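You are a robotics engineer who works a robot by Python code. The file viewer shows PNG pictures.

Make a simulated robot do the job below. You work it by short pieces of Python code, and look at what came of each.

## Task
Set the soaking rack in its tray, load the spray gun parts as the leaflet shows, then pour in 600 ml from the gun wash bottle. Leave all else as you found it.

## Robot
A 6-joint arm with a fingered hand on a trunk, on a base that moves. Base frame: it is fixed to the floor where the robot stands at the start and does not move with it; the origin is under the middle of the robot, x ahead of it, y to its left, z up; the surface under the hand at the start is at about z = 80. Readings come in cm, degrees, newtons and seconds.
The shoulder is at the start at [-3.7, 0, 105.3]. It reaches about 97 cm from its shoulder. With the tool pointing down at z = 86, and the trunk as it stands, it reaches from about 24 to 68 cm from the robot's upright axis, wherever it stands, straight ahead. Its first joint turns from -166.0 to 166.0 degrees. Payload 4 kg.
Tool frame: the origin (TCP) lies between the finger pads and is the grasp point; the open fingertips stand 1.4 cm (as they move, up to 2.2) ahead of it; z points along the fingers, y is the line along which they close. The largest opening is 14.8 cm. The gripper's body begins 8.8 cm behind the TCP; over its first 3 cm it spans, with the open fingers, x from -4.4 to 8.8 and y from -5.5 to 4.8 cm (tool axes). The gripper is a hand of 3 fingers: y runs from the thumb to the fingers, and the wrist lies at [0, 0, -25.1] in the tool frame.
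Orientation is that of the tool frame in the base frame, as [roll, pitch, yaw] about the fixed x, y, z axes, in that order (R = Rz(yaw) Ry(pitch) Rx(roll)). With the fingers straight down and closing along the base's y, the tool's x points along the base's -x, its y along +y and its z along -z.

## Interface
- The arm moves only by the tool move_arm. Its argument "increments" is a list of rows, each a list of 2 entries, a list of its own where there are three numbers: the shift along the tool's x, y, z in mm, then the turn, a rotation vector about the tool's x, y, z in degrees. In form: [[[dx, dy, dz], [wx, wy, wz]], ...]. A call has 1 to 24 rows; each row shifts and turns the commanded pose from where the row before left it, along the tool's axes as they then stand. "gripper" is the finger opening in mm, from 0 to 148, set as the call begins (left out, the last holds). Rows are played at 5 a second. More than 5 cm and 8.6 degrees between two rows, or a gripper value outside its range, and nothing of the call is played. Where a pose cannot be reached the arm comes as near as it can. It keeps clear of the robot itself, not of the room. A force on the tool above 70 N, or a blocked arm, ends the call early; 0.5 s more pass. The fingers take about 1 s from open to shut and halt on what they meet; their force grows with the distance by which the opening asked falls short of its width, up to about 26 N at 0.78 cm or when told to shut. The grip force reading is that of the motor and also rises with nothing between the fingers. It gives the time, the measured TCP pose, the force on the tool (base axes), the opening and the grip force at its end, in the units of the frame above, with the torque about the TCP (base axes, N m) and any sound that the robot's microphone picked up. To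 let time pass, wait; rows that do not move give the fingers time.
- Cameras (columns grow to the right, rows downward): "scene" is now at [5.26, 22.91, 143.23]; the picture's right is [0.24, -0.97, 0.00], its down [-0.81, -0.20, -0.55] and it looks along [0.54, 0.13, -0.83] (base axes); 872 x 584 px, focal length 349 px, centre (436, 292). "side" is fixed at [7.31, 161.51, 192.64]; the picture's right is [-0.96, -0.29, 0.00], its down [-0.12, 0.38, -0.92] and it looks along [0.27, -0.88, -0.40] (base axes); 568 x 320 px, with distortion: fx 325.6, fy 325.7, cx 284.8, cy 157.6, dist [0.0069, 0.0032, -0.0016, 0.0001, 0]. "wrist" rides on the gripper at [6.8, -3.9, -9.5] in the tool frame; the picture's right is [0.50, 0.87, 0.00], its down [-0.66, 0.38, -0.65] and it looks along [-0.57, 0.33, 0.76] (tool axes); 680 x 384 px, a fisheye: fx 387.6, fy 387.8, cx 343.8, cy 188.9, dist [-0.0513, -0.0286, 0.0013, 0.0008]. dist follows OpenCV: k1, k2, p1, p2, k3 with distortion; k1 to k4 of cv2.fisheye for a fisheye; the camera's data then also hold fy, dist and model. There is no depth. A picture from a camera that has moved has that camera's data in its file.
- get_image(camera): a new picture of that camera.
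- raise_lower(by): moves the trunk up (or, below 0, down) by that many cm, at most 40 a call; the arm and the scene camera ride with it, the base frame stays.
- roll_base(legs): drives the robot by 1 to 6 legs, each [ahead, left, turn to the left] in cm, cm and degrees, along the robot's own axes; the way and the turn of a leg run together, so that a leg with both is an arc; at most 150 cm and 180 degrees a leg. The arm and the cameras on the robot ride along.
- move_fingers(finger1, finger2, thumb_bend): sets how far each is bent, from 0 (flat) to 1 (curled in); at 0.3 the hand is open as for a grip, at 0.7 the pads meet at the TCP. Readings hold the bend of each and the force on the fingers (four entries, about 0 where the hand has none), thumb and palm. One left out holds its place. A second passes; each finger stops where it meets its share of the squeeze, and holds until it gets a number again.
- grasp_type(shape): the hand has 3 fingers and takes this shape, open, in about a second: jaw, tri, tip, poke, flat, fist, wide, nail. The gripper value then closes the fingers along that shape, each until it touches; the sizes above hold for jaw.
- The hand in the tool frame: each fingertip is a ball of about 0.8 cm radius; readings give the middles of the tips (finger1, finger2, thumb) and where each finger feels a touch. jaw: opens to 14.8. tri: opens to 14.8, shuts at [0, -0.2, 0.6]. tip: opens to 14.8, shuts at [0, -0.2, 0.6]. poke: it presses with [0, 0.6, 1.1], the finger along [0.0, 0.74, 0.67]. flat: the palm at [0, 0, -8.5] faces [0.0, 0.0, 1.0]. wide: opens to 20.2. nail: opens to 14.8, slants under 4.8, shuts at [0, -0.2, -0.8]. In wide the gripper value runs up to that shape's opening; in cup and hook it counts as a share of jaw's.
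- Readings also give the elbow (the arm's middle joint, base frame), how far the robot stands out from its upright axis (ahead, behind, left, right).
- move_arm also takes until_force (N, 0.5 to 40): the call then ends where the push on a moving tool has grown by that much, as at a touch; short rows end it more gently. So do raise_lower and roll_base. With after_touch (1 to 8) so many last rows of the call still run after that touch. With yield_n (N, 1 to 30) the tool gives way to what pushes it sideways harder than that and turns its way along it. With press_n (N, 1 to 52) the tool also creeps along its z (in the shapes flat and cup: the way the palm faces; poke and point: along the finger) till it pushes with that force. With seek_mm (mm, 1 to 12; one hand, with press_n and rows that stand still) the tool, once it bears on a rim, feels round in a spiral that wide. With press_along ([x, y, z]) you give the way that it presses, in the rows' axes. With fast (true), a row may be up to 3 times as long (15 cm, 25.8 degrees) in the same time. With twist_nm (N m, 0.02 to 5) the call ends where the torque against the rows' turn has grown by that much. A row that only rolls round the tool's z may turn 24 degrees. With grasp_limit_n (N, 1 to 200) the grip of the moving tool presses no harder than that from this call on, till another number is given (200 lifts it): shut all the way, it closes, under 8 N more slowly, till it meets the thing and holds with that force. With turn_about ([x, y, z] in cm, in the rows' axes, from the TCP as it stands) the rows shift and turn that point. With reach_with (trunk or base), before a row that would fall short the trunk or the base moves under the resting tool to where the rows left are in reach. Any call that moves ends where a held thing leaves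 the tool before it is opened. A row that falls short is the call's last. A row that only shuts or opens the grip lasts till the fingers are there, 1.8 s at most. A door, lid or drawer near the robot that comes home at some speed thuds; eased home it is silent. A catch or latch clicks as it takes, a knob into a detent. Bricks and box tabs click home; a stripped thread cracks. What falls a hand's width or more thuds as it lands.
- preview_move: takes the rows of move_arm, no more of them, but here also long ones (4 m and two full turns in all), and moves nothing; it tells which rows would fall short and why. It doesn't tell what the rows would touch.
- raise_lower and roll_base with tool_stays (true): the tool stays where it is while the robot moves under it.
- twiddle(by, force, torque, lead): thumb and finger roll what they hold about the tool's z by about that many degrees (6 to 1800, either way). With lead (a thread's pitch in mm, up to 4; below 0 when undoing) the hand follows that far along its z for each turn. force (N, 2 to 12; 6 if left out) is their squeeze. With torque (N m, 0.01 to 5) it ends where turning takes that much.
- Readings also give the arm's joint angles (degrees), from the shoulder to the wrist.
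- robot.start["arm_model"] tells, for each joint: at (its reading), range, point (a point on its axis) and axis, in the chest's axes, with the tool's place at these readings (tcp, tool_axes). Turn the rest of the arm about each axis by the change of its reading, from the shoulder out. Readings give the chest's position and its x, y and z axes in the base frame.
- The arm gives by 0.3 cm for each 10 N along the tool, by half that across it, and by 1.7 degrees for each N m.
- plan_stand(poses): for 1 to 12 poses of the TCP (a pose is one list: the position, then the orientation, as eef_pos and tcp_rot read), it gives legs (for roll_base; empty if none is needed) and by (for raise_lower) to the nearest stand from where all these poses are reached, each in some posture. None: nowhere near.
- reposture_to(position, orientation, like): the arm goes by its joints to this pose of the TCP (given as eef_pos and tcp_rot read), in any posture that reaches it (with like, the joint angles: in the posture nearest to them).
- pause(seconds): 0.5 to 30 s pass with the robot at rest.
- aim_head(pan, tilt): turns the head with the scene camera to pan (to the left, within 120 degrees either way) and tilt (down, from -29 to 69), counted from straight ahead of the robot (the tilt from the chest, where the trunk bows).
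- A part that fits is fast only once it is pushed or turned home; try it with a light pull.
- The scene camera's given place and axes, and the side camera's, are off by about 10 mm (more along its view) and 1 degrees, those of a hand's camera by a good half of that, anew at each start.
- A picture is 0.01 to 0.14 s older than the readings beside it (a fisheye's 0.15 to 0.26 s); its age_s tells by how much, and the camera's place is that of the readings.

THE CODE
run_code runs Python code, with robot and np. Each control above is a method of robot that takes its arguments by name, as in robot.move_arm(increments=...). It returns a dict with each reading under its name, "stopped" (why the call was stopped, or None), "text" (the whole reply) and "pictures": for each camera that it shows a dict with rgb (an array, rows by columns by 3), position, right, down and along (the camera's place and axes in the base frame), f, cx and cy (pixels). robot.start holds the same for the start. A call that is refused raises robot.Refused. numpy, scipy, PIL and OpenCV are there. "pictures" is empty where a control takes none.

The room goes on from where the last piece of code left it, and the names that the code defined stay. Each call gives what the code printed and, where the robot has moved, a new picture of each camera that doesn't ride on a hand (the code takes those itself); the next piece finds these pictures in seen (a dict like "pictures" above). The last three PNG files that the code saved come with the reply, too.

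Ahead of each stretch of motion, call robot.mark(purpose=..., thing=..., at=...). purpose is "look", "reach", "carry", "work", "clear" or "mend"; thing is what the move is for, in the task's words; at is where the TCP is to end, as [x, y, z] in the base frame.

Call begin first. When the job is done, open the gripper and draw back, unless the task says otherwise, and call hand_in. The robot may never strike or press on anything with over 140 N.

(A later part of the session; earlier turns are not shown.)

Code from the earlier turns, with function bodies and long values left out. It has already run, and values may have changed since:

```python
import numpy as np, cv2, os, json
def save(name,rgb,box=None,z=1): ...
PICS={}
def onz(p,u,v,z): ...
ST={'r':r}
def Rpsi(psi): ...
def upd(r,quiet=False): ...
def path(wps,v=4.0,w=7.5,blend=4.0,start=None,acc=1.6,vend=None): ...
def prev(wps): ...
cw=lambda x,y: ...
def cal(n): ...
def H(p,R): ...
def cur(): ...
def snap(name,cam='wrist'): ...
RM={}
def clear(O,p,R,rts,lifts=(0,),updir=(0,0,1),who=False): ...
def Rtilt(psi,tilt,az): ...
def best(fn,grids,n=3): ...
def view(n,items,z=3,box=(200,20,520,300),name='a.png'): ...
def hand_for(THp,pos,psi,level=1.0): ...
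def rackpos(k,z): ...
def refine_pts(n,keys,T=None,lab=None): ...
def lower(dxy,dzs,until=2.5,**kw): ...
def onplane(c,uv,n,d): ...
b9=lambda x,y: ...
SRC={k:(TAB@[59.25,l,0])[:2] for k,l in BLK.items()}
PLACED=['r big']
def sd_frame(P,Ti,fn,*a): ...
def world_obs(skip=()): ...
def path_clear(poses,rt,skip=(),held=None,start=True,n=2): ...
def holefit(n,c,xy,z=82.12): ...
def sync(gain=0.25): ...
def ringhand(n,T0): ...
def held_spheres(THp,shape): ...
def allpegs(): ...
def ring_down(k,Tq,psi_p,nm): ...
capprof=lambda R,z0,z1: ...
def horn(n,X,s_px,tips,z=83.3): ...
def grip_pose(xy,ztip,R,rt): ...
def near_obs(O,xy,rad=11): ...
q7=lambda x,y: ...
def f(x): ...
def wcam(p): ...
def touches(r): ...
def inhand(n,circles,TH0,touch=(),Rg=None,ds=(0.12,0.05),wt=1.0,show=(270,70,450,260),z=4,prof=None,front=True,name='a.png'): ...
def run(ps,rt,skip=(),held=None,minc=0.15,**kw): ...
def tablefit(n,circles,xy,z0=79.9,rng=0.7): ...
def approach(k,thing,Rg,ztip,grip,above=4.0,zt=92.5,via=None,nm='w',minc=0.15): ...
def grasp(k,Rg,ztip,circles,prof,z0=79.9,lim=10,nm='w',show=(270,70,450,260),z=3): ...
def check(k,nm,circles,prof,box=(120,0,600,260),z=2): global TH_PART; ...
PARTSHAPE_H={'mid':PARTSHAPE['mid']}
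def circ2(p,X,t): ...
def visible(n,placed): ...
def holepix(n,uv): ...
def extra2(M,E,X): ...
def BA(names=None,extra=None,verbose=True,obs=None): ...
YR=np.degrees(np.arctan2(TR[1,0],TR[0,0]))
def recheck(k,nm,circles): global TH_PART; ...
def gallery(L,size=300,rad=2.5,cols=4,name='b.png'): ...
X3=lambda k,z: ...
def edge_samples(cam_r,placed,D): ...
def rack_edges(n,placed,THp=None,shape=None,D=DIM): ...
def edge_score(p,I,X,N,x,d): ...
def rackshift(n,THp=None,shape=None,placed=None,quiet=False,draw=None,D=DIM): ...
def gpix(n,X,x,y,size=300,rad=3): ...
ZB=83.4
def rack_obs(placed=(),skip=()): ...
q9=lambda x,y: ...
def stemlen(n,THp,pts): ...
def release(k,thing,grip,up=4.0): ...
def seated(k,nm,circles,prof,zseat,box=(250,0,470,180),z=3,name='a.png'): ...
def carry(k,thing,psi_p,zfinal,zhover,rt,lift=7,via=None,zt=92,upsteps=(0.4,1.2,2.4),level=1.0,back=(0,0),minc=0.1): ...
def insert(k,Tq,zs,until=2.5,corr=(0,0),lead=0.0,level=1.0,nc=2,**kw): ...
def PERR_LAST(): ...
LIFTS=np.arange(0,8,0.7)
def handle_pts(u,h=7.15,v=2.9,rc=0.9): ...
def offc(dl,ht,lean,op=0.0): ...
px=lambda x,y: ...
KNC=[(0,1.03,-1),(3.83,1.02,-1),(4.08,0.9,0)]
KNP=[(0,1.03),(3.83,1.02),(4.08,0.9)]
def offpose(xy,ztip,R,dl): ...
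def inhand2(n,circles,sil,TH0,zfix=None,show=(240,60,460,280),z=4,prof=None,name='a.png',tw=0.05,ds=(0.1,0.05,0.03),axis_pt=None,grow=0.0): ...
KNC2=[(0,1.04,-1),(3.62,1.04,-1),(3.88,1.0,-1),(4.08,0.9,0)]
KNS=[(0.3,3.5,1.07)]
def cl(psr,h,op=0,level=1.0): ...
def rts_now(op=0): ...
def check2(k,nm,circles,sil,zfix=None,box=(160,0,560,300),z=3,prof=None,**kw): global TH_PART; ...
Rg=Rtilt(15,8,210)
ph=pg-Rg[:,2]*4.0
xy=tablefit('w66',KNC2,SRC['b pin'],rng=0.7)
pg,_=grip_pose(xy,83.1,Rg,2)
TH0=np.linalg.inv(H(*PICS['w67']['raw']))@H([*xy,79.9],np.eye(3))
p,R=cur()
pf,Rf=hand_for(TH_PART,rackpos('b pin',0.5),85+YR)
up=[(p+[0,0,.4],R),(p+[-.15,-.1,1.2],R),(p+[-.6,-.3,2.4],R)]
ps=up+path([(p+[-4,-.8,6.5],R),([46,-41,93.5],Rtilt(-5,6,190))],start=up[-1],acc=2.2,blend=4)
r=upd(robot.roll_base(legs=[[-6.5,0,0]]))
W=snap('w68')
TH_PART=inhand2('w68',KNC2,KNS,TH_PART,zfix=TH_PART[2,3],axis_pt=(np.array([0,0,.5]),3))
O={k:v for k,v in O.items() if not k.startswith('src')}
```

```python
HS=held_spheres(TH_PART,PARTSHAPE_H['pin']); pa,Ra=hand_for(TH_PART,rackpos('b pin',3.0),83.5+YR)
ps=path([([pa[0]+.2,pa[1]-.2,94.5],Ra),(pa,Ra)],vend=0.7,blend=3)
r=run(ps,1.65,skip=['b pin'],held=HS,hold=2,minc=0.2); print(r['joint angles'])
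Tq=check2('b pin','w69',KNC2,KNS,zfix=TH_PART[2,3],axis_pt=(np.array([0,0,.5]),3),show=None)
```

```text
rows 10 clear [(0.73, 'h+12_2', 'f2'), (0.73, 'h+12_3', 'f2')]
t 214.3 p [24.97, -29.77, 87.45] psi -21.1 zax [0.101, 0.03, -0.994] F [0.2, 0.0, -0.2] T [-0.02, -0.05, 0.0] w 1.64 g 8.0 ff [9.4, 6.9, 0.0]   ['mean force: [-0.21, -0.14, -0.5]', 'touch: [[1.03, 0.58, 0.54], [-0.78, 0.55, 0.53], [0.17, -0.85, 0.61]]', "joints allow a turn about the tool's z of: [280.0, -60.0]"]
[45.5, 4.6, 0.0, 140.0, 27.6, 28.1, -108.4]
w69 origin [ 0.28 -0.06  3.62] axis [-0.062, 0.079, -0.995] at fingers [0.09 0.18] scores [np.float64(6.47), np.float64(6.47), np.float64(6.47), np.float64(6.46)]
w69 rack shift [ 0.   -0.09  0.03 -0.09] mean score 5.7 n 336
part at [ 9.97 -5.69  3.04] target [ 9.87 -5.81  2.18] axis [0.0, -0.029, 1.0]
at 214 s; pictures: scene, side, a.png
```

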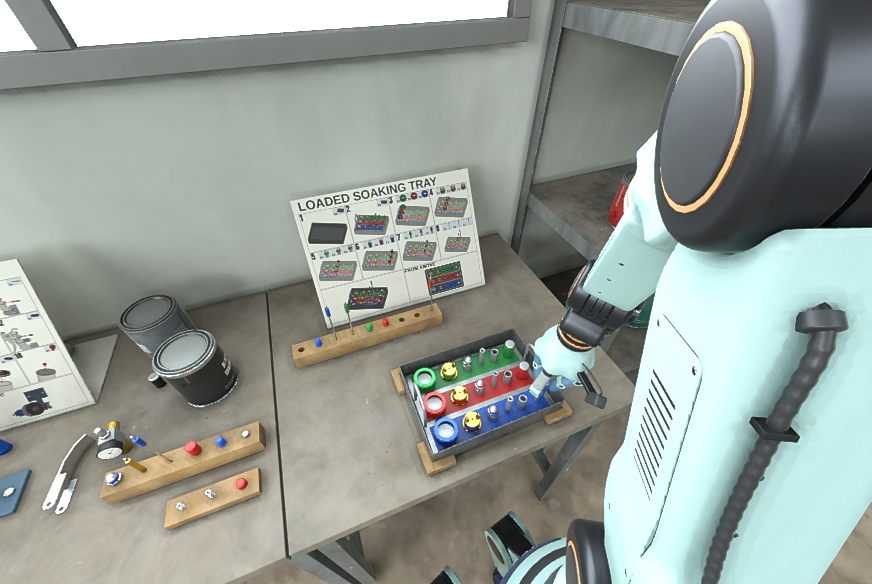

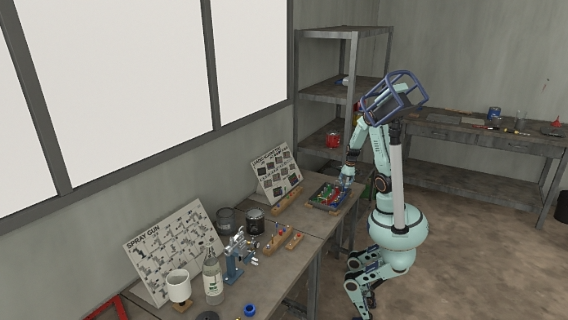

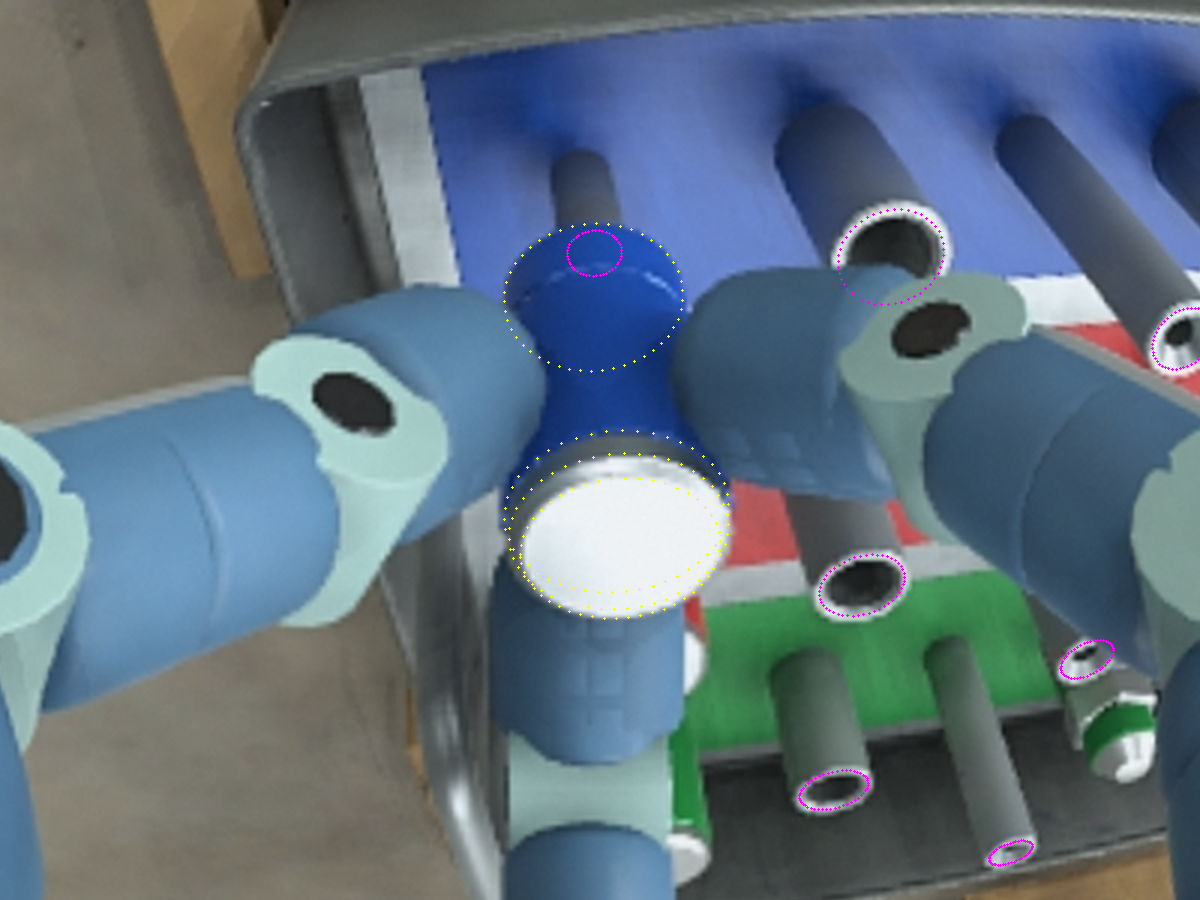

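```python
zb=insert('b pin',Tq,[2.75,2.45,2.15,1.85,1.5,1.2,0.95],until=2.5)
Tq=check2('b pin','w70',KNC2,KNS,zfix=TH_PART[2,3],axis_pt=(np.array([0,0,.5]),3),show=None)
```

```text
t 216.0 p [24.92, -29.62, 85.37] psi -21.0 zax [0.101, -0.001, -0.995] F [0.7, 0.2, 0.5] T [0.01, -0.01, 0.02] w 1.59 g 8.4 ff [9.5, 7.2, 0.0]   ['touch: [[0.94, 0.58, 0.58], [-0.83, 0.68, 0.42], [0.08, -0.94, 0.61]]', "joints allow a turn about the tool's z of: [280.0, -60.0]"]
part origin now 0.95
w70 origin [ 0.28 -0.07  3.61] axis [-0.061, 0.081, -0.995] at fingers [0.1  0.17] scores [np.float64(6.2), np.float64(6.2), np.float64(6.2), np.float64(6.2)]
w70 rack shift [ 0.08 -0.07  0.21  0.01] mean score 5.3 n 283
part at [10.   -5.89  1.19] target [ 9.87 -5.81  2.18] axis [0.0, 0.005, 1.0]
at 216 s; pictures: scene, side, a.png
```

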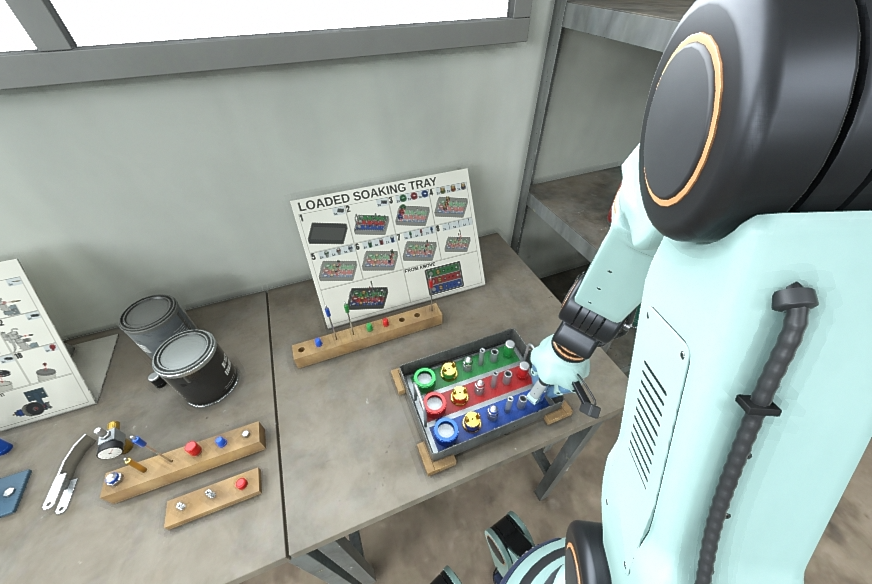

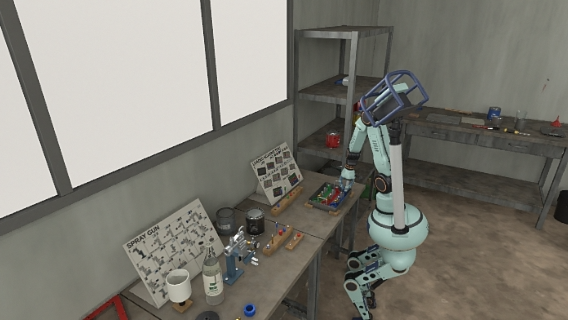

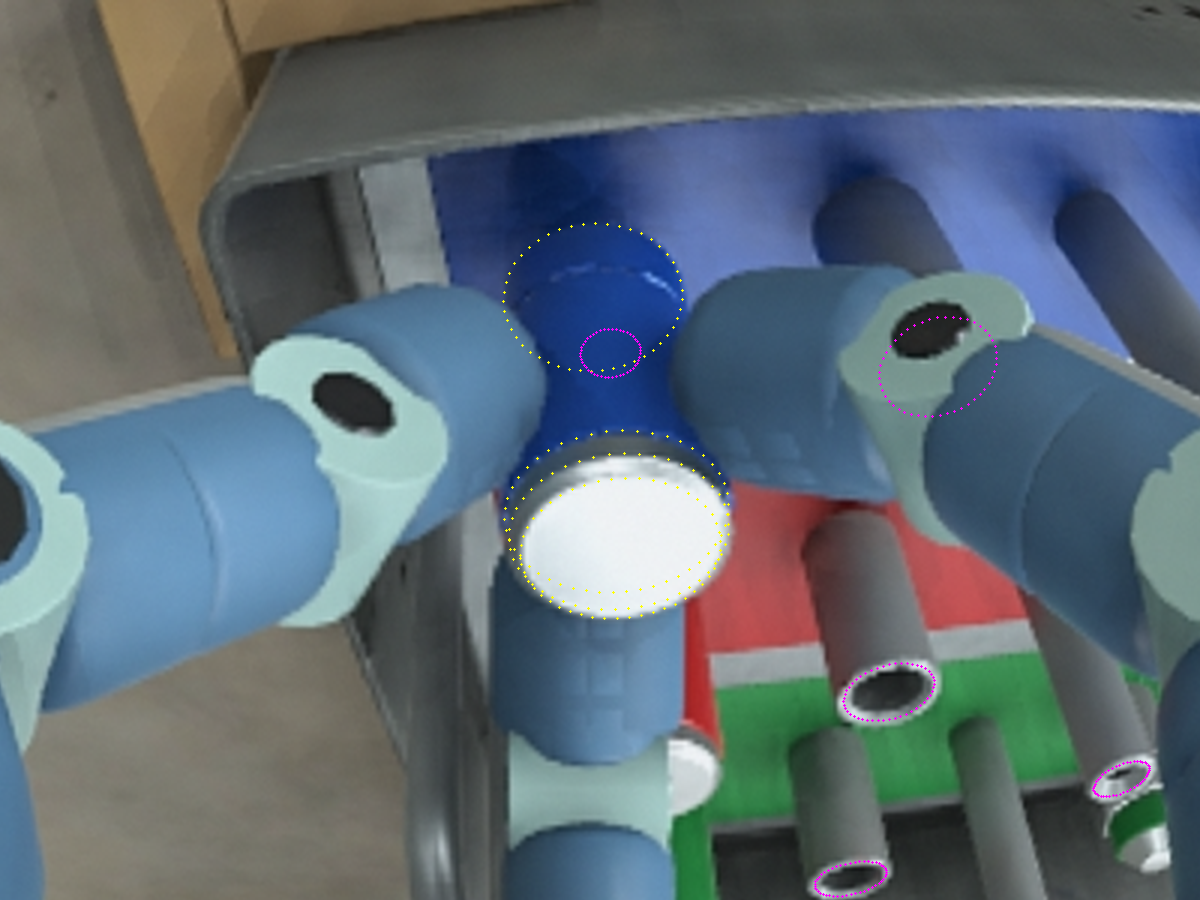

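```python
r=release('b pin','blue knob',25,up=4.0); PLACED.append('b pin')
seated('b pin','w71',KNC,KNP,0.0,box=(230,0,470,200),z=4)
for k in ('g sock2','r sock2','b sock2'):
    O=near_obs(rack_obs(PLACED,skip=[k]),RM[k][:2])
    for h in (4.3,4.7,5.2):
        print(k,h,[(b[0][:2],b[1][0]) for b in best(lambda psi:clear(O,*grip_pose(RM[k][:2],h,Rpsi(psi),1.6),1.65,LIFTS,who=True),[range(0,120,5)],3)])
gallery([(n,[*SRC[k],84.5]) for k in ('r sock2','g sock2','b sock2') for n in ('s64','w39','w43','w46')],size=300,rad=2.5)
```

```text
t 218.6 p [24.92, -29.68, 89.43] psi -21.0 zax [0.099, -0.003, -0.995] F [0.2, -0.1, 0.5] T [0.01, -0.06, 0.0] w 2.45 g 0.0 ff [0.1, 0.0, 0.0]   ['mean force: [-0.19, 0.3, 0.06]', "joints allow a turn about the tool's z of: [270.0, -70.0]"]
w71 rack shift [ 0.05 -0.11  0.14 -0.06] mean score 5.9 n 331
found at [ 25.21 -29.42] moved [0.14 0.  ] score 6.6
g sock2 4.3 [((0.04, 'part g pin 0'), 95), ((0.03, 'g tube'), 30), ((0.03, 'g tube'), 90)]
g sock2 4.7 [((0.18, 'part g pin 0'), 25), ((0.18, 'part g pin 0'), 95), ((0.1, 'part g pin 0'), 20)]
g sock2 5.2 [((0.44, 'part g pin 0'), 20), ((0.44, 'part g pin 0'), 100), ((0.4, 'g tube'), 25)]
r sock2 4.3 [((0.04, 'part r pin 0'), 95), ((0.03, 'r tube'), 30), ((0.03, 'r tube'), 90)]
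r sock2 4.7 [((0.18, 'part r pin 0'), 25), ((0.18, 'part r pin 0'), 95), ((0.1, 'part r pin 0'), 20)]
r sock2 5.2 [((0.44, 'part r pin 0'), 20), ((0.44, 'part r pin 0'), 100), ((0.4, 'r tube'), 25)]
b sock2 4.3 [((0.04, 'part b pin 0'), 95), ((0.03, 'b tube'), 30), ((0.03, 'b tube'), 90)]
b sock2 4.7 [((0.18, 'part b pin 0'), 25), ((0.18, 'part b pin 0'), 95), ((0.1, 'part b pin 0'), 20)]
b sock2 5.2 [((0.44, 'part b pin 0'), 20), ((0.44, 'part b pin 0'), 100), ((0.4, 'b tube'), 25)]
at 219 s; pictures: scene, side, a.png, b.png
```

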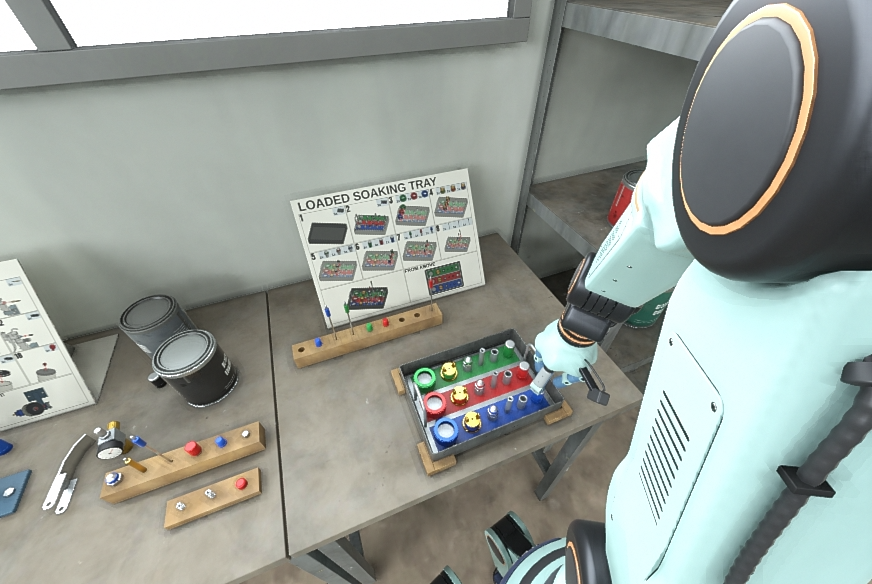

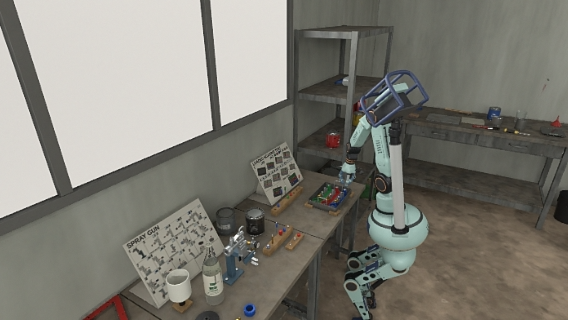

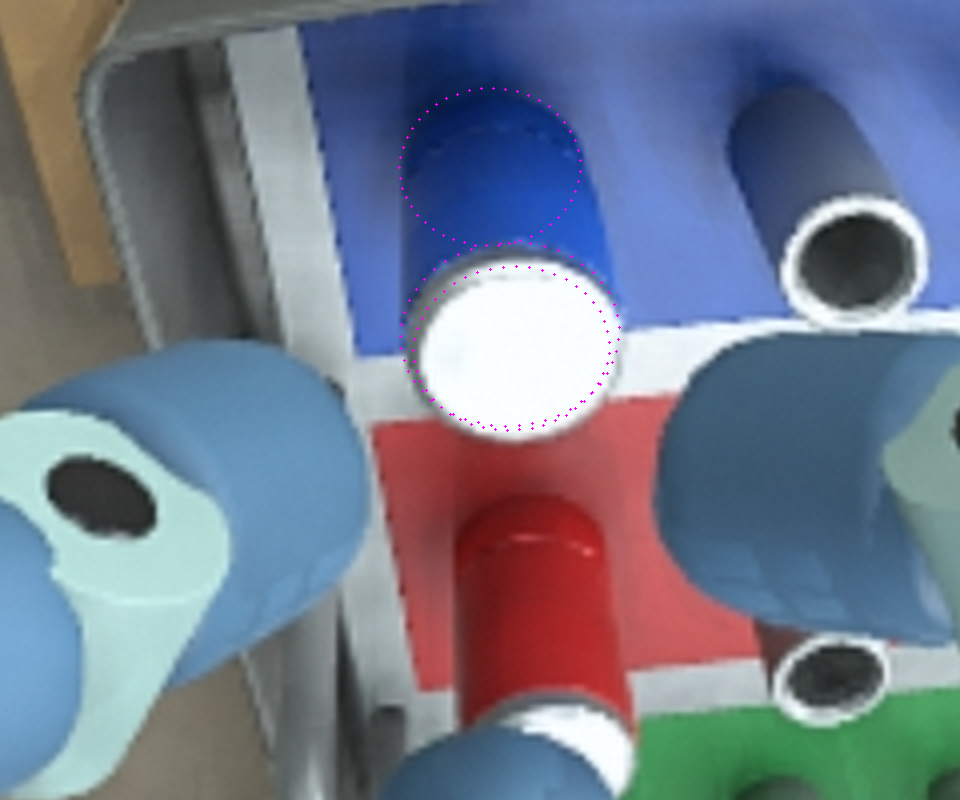

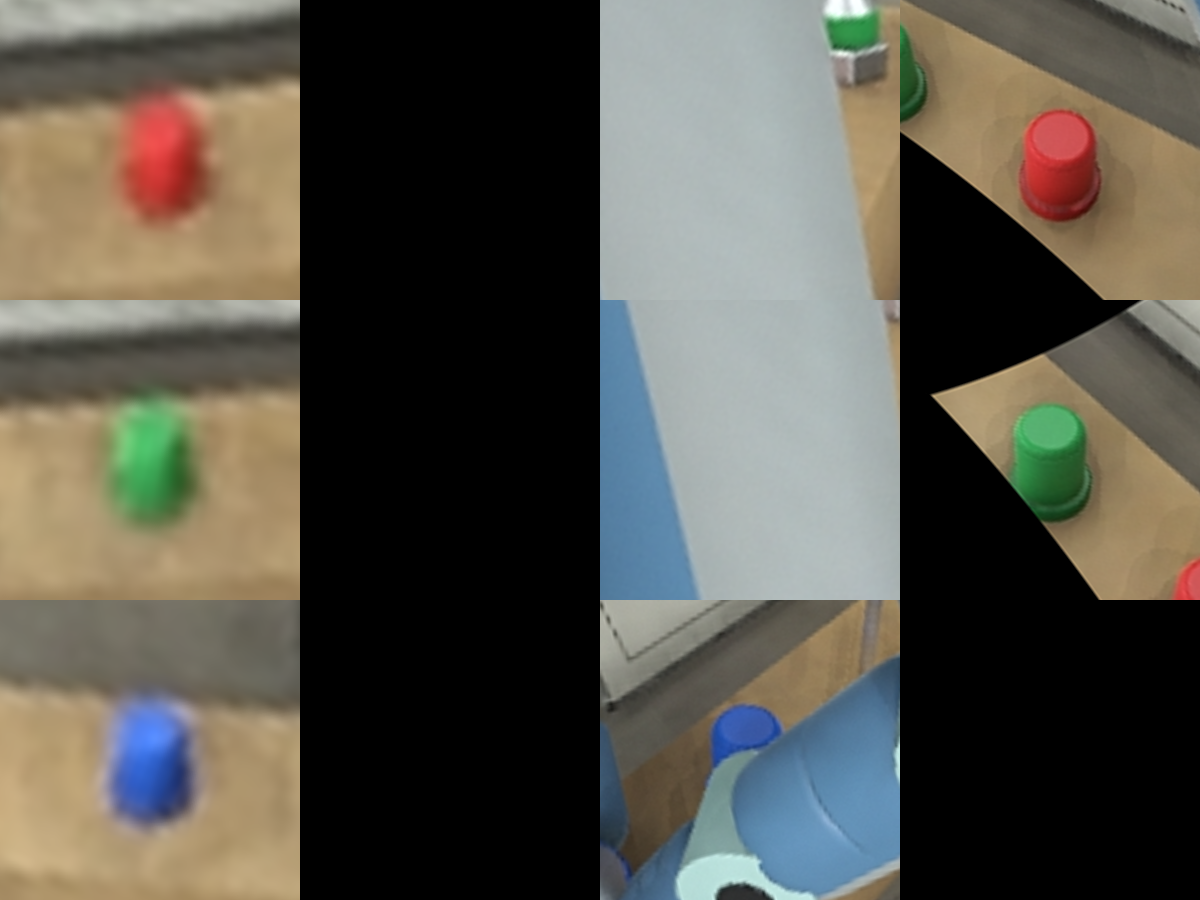

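```python
PLP=[(0,0.7),(0.38,0.7),(0.4,0.61),(1.72,0.6),(1.85,0.48)]; PLC=[(0,0.7,-1),(0.38,0.7,-1),(1.72,0.6,-1),(1.83,0.52,0)]
for k,n in (('r sock2','w46'),('g sock2','w46')): print(k,tablefit(n,PLC,SRC[k],z0=ZB,rng=0.4))
for k in ('r sock2','g sock2','b sock2'):
    O=world_obs(skip=[k]+(['r sock2'] if k!='r sock2' else [])); O={a:b for a,b in O.items() if a.startswith('src') or a in('leaflet',)}
    for tl,a in ((0,0),(4,256),(6,256),(8,256),(4,76),(6,76),(8,76)):
        if (k=='b sock2')!=(a==76) and tl: continue
        print(k,tl,a,[(b[0],b[1][0]) for b in best(lambda psi:clear(O,*grip_pose(SRC[k],84.75,Rtilt(psi,tl,a),2),[2.1]*3,(0,1,2,3,4,5,7),who=True),[range(-90,50,5)],3)])
```

```text
found at [ 57.59 -13.79] moved [-0.06 -0.2 ] score 5.8
r sock2 [ 57.59 -13.79]
found at [ 58.48 -10.13] moved [-0.03 -0.04] score 5.4
g sock2 [ 58.48 -10.13]
r sock2 0 0 [((1.53, 'src g sock2 1', 'f1'), 15), ((1.42, 'src g sock2 1', 'f2'), 20), ((1.34, 'src g sock2 1', 'f1'), 10)]
r sock2 4 256 [((1.53, 'src g sock2 1', 'f1'), 15), ((1.42, 'src g sock2 1', 'f2'), 20), ((1.34, 'src g sock2 1', 'f1'), 10)]
r sock2 6 256 [((1.54, 'src g sock2 1', 'f1'), 15), ((1.42, 'src g sock2 1', 'f2'), 20), ((1.34, 'src g sock2 1', 'f1'), 10)]
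r sock2 8 256 [((1.54, 'src g sock2 1', 'f1'), 15), ((1.43, 'src g sock2 1', 'f2'), 20), ((1.35, 'src g sock2 1', 'f1'), 10)]
g sock2 0 0 [((-0.09, 'src g tube 2', 'palm'), -85), ((-0.15, 'src g tube 2', 'palm'), -10), ((-0.15, 'src g tube 2', 'palm'), 45)]
g sock2 4 256 [((0.22, 'src g tube 2', 'palm'), -85), ((0.18, 'src g tube 2', 'palm'), -10), ((0.17, 'src g tube 2', 'palm'), 45)]
g sock2 6 256 [((0.46, 'src g tube 2', 'palm'), -85), ((0.43, 'src g tube 2', 'palm'), -10), ((0.41, 'src g tube 2', 'palm'), 15)]
g sock2 8 256 [((0.74, 'src g tube 2', 'palm'), -85), ((0.69, 'src g tube 2', 'palm'), 15), ((0.67, 'src g tube 2', 'palm'), 20)]
b sock2 0 0 [((-0.07, 'src b tube 2', 'palm'), -5), ((-0.1, 'src b tube 2', 'palm'), -30), ((-0.11, 'src b tube 2', 'palm'), 45)]
b sock2 4 76 [((0.32, 'src b tube 2', 'palm'), -30), ((0.29, 'src b tube 2', 'palm'), -55), ((0.29, 'src b tube 1', 'th'), -5)]
b sock2 6 76 [((0.59, 'src b tube 2', 'palm'), -30), ((0.57, 'src b tube 2', 'palm'), -60), ((0.57, 'src b tube 2', 'palm'), -55)]
b sock2 8 76 [((0.9, 'src b tube 2', 'palm'), -30), ((0.89, 'src b tube 2', 'palm'), -60), ((0.88, 'src b tube 2', 'palm'), -55)]
at 219 s; pictures: none, as the robot has not moved
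```

```python
SRC['r sock2']=np.array([57.59,-13.75]); SRC['g sock2']=np.array([58.48,-10.13])
sync(); Rg=Rpsi(12)
W=approach('r sock2','red valve plug',Rg,84.75,26,above=3.2,zt=93,nm='w72',minc=0.4)
xy=tablefit('w72',PLC,SRC['r sock2'],z0=ZB,rng=0.5)
view('w72',[(np.array([*xy,ZB]),PLP,(255,255,0),np.eye(3))],box=(280,40,420,180),z=6)
save('b.png',W['rgb'],z=2)
```

```text
rows 14 clear [(2.05, 'h+12_2', 'f2'), (2.05, 'h+12_3', 'f2')]
t 221.9 p [57.7, -13.82, 88.7] psi 11.7 zax [-0.002, 0.001, -1.0] F [0.2, 0.5, 0.6] T [-0.05, 0.02, -0.02] w 2.59 g 0.2 ff [0.0, 0.1, 0.0]   ['mean force: [0.09, -0.01, 0.02]', "joints allow a turn about the tool's z of: [250.0, -90.0]"]
[-0.04  0.03  0.21] [4.7, 31.3, 0.0, 84.2, 1.2, 54.3, -77.2]
found at [ 57.49 -13.79] moved [-0.1  -0.04] score 5.4
at 222 s; pictures: scene, side, a.png, b.png
```

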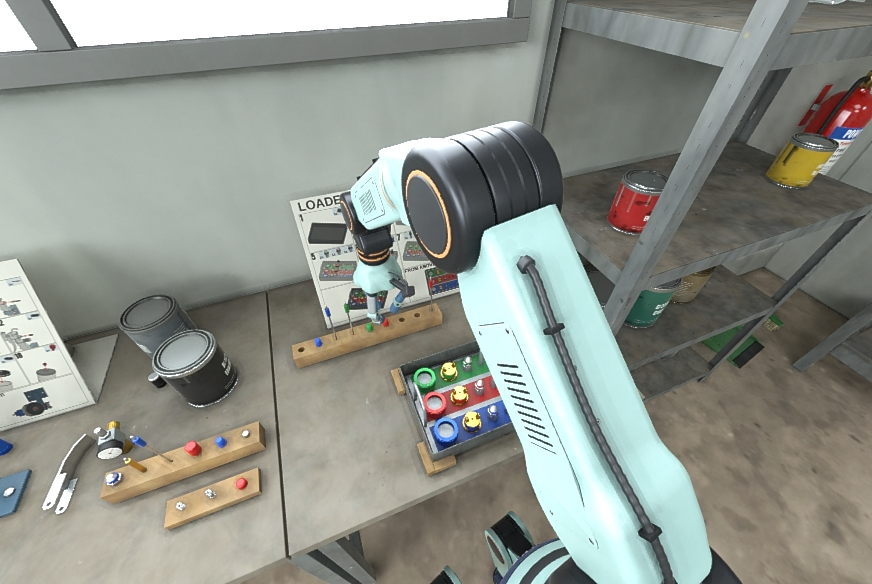

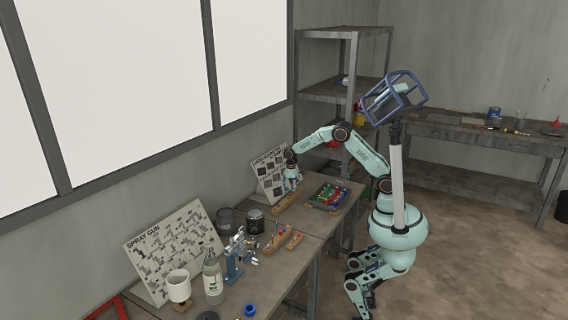

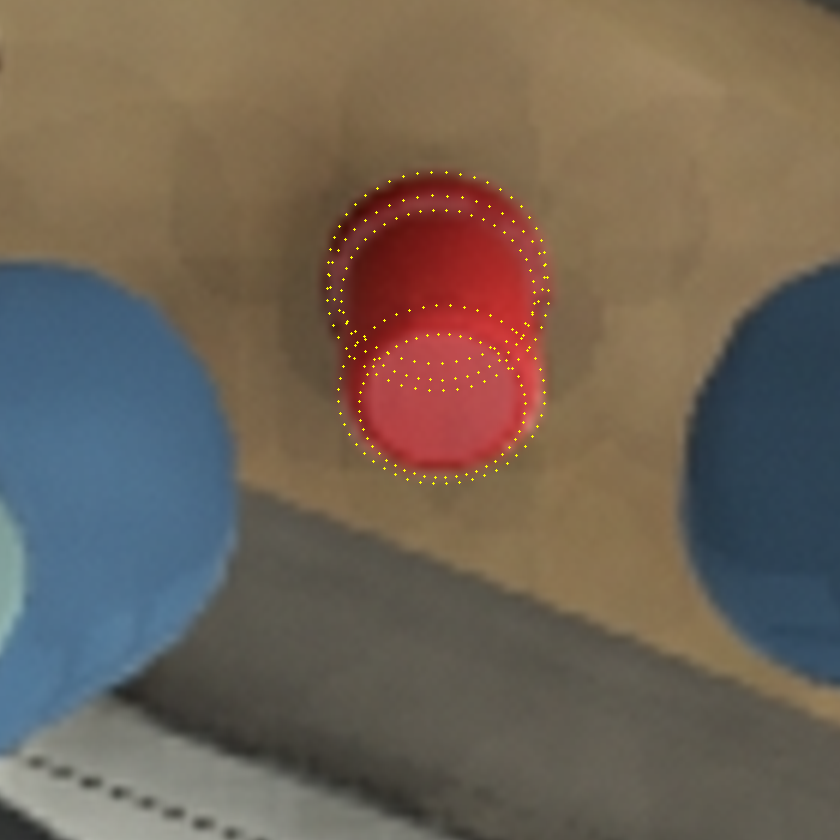

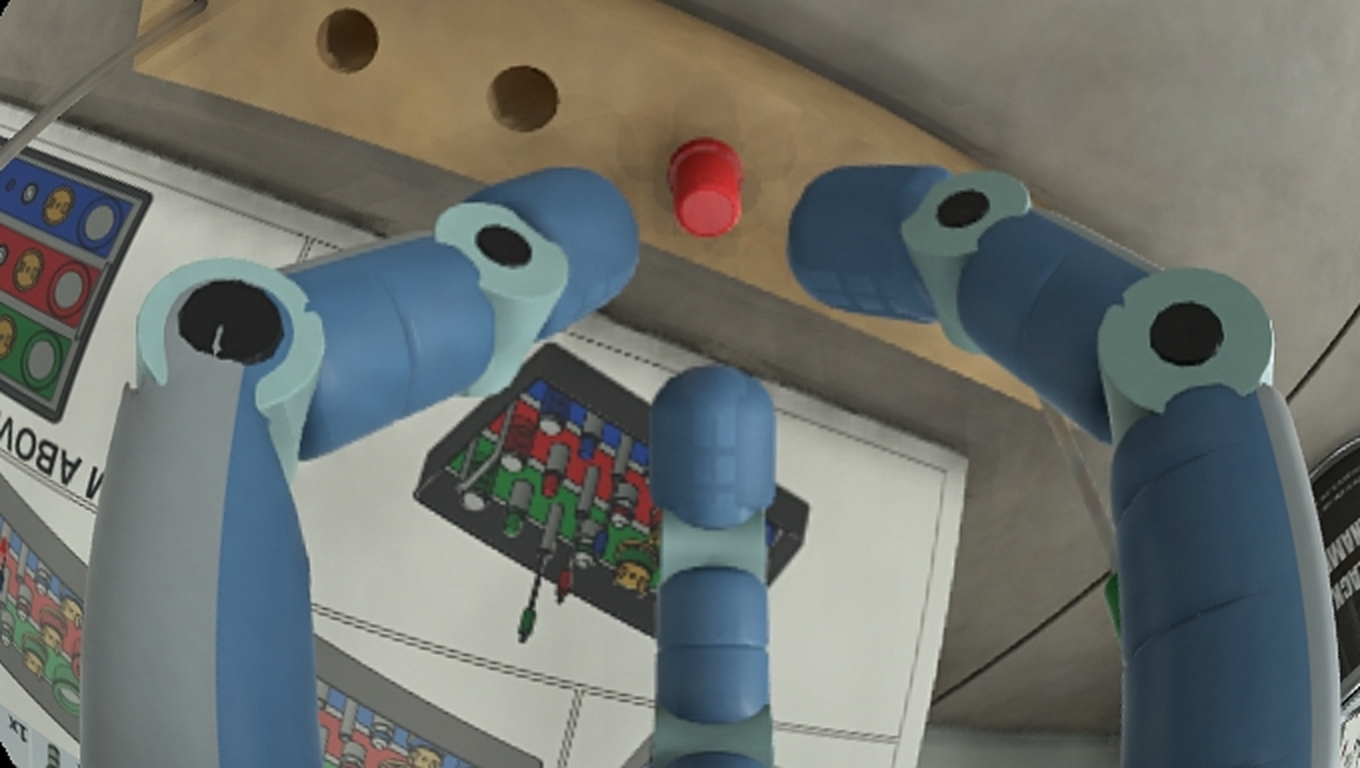

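```python
PLP=[(0,0.7),(0.38,0.7),(0.4,0.61),(1.65,0.6),(1.8,0.47)]; PLC=[(0,0.7,-1),(0.38,0.7,-1),(1.65,0.6,1),(1.8,0.47,0)]; PLS=[(0.6,1.6,0.6)]
SRC['r sock2']=xy=tablefit('w72',PLC,xy,z0=ZB,rng=0.2)
TH_PART=grasp('r sock2',Rg,84.68,PLC,PLP,z0=ZB,lim=8,nm='w73',show=None)
TH0=np.linalg.inv(H(*PICS['w73']['raw']))@H([*xy,ZB],np.eye(3)); print(TH0[:3,3],TH0[:3,2],ST['r']['fingertips'])
TH_PART=inhand2('w73',PLC,PLS,TH0,zfix=TH0[2,3],axis_pt=(np.array([0,0,.5]),3),show=(290,100,420,230),z=7)
```

```text
found at [ 57.49 -13.79] moved [-0.01  0.01] score 5.7
t 223.2 p [57.59, -13.72, 85.12] psi 11.7 zax [-0.002, 0.001, -1.0] F [0.2, -0.3, -0.1] T [0.03, 0.03, -0.02] w 2.59 g 0.1 ff [0.0, 0.0, 0.1]   ["joints allow a turn about the tool's z of: [250.0, -90.0]"]
t 224.8 p [57.6, -13.72, 85.15] psi 11.7 zax [0.001, 0.002, -1.0] F [1.6, 0.5, -0.1] T [0.01, -0.02, 0.03] w 0.94 g 5.4 ff [4.9, 5.1, 0.1]   ['mean force: [-0.01, 0.02, 0.25]', 'touch: [[0.48, 0.29, 0.6], [-0.49, 0.3, 0.67], [-0.07, -0.63, 0.42]]', "joints allow a turn about the tool's z of: [250.0, -90.0]"]
expected [0.   0.   1.78]
in hand: origin [ 0.01 -0.04  1.66] axis [0.045, -0.024, -0.999] changed 2.9 deg score 7.05 touch r [0.55, 0.65, 0.58]
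[0.02 0.02 1.56] [ 0.  0. -1.] [[0.96, 0.56, 0.67], [-0.95, 0.63, 0.61], [-0.06, -1.2, 0.51]]
w73 origin [ 0.01 -0.12  1.58] axis [0.084, 0.007, -0.996] at fingers [ 0.09 -0.11] scores [np.float64(6.04), np.float64(6.04), np.float64(6.04), np.float64(6.04)]
at 225 s; pictures: scene, side, a.png
```

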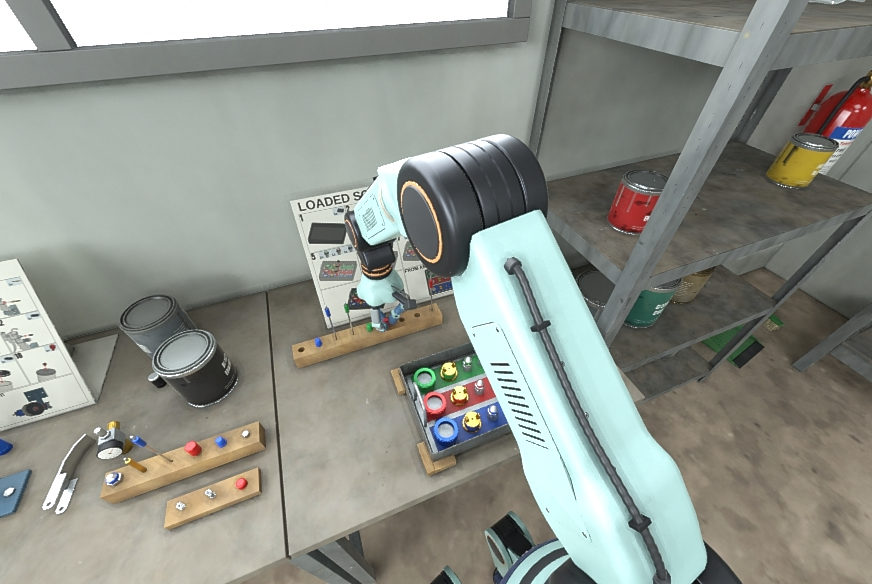

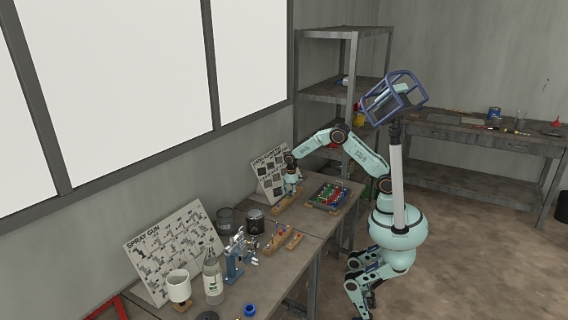

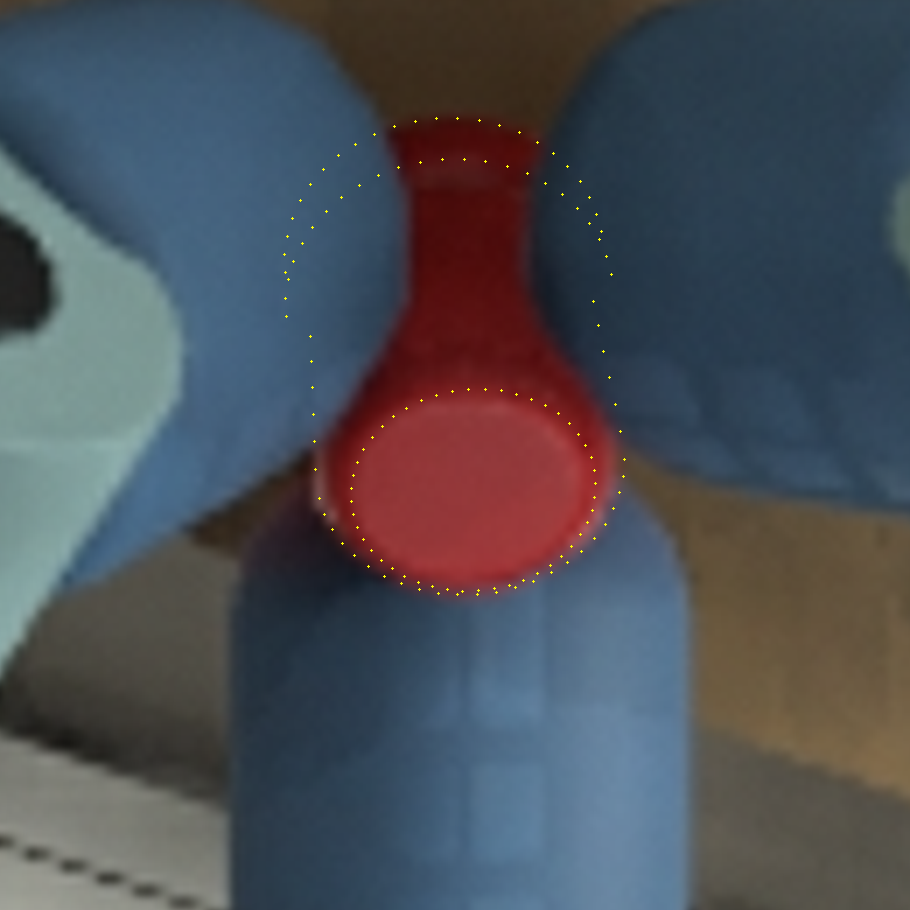

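```python
TH_PART=H([0.02,-0.02,1.66],TH0[:3,:3]); PARTSHAPE_H['sock2']=[(0.5,-3.2,0),(0.7,0,.4),(0.6,.4,1.8)]
sync(); r=carry('r sock2','red valve plug',98+YR,3.7,7.0,1.2,lift=8,zt=93.5,upsteps=(0.3,0.9,1.8,2.8,4.0))
W=snap('w74'); snap('s74','scene'); save('a.png',W['rgb'],box=(250,20,470,240),z=4)
Tq=H(*W['raw'])@TH_PART; gallery([('s74',Tq[:3,3]-[0,0,1]),('w74',Tq[:3,3]-[0,0,1])],size=500,rad=3,cols=2)
```

```text
[(1.89, 'block', 'held', np.float64(0.0)), (1.95, 'part r pin 0', 'held', np.float64(0.97))]
rows 18 clear [(0.28, 'block', 'th'), (1.62, 'src g sock2 1', 'f1')]
t 228.9 p [31.73, -27.59, 89.77] psi -6.3 zax [0.003, 0.002, -1.0] F [0.2, 0.2, 1.0] T [0.04, -0.02, -0.04] w 0.94 g 5.7 ff [4.6, 5.5, 0.0]   ['mean force: [-0.24, -0.09, 0.42]', 'touch: [[0.45, 0.18, 0.58], [-0.52, 0.22, 0.61], [-0.02, -0.73, 0.52]]', "joints allow a turn about the tool's z of: [260.0, -80.0]"]
at 229 s; pictures: scene, side, a.png, b.png
```

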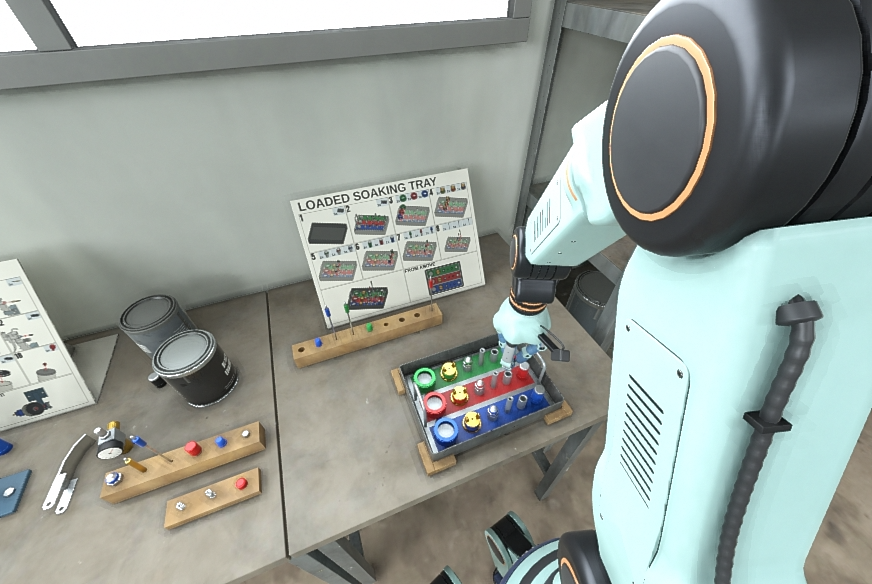

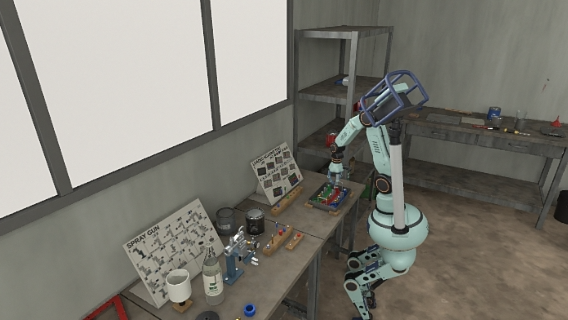

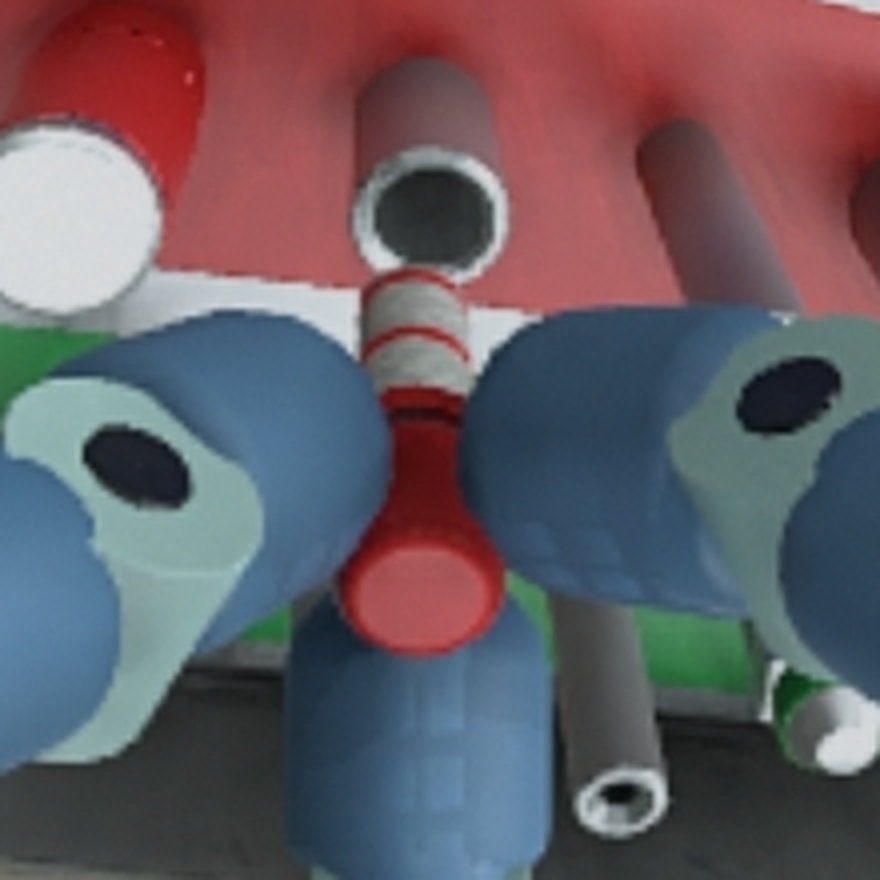

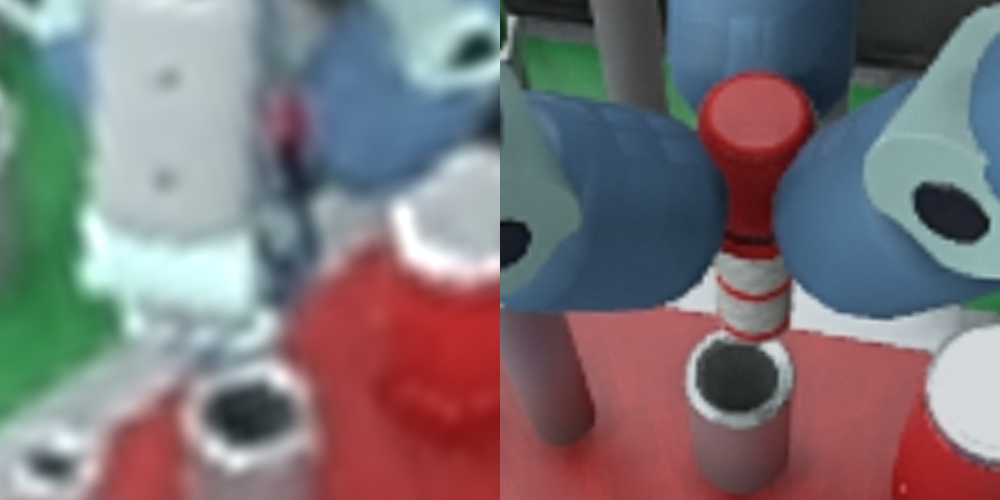

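```python
p=wcam(PICS['w74']); c4=lambda x,y:(250+(x+.5)/4-.5,20+(y+.5)/4-.5)
cam=p['position']; v=-cam.copy(); v[2]=0; v/=np.linalg.norm(v); w=np.cross([0,0,1.],v)
def rz(uv,z): X=onz(p,*uv,z); return round(X@v,3),round(X@w,3)
for nm,uv,zs in [('tip near',(413,268),(4,4.25,4.5,4.75)),('mid ring',(415,328),(2.8,3,3.2,3.4)),('flange near',(422,389),(1.56,1.66,1.76)),('top far',(423,657),(-.25,-.15,-.05)),('top near',(423,545),(-.25,-.15,-.05)),('top l',(340,590),(0,)),('top r',(504,590),(0,)),('stem l',(362,315),(4,4.5)),('stem r',(468,315),(4,4.5))]:
    print(nm,[(z,rz(c4(*uv),z)) for z in zs])
save('a.png',np.rot90(PICS['w65']['rgb'],2),box=(90,0,300,60),z=6)
save('b.png',PICS['w74']['rgb'],box=(315,70,395,195),z=8)
print([ (n) for n in PICS if n.startswith('w')][-5:])
```

```text
tip near [(4, (np.float64(-0.6), np.float64(0.043))), (4.25, (np.float64(-0.477), np.float64(0.044))), (4.5, (np.float64(-0.354), np.float64(0.045))), (4.75, (np.float64(-0.231), np.float64(0.045)))]
mid ring [(2.8, (np.float64(-0.638), np.float64(0.044))), (3, (np.float64(-0.529), np.float64(0.044))), (3.2, (np.float64(-0.421), np.float64(0.045))), (3.4, (np.float64(-0.313), np.float64(0.046)))]
flange near [(1.56, (np.float64(-0.788), np.float64(0.006))), (1.66, (np.float64(-0.729), np.float64(0.006))), (1.76, (np.float64(-0.67), np.float64(0.006)))]
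top far [(-0.25, (np.float64(0.272), np.float64(0.068))), (-0.15, (np.float64(0.358), np.float64(0.069))), (-0.05, (np.float64(0.444), np.float64(0.07)))]
top near [(-0.25, (np.float64(-0.684), np.float64(0.038))), (-0.15, (np.float64(-0.61), np.float64(0.039))), (-0.05, (np.float64(-0.536), np.float64(0.039)))]
top l [(0, (np.float64(-0.143), np.float64(0.619)))]
top r [(0, (np.float64(-0.092), np.float64(-0.504)))]
stem l [(4, (np.float64(-0.145), np.float64(0.518))), (4.5, (np.float64(0.12), np.float64(0.539)))]
stem r [(4, (np.float64(-0.104), np.float64(-0.432))), (4.5, (np.float64(0.162), np.float64(-0.449)))]
['w70', 'w71', 'w72', 'w73', 'w74']
at 229 s; pictures: a.png, b.png
```

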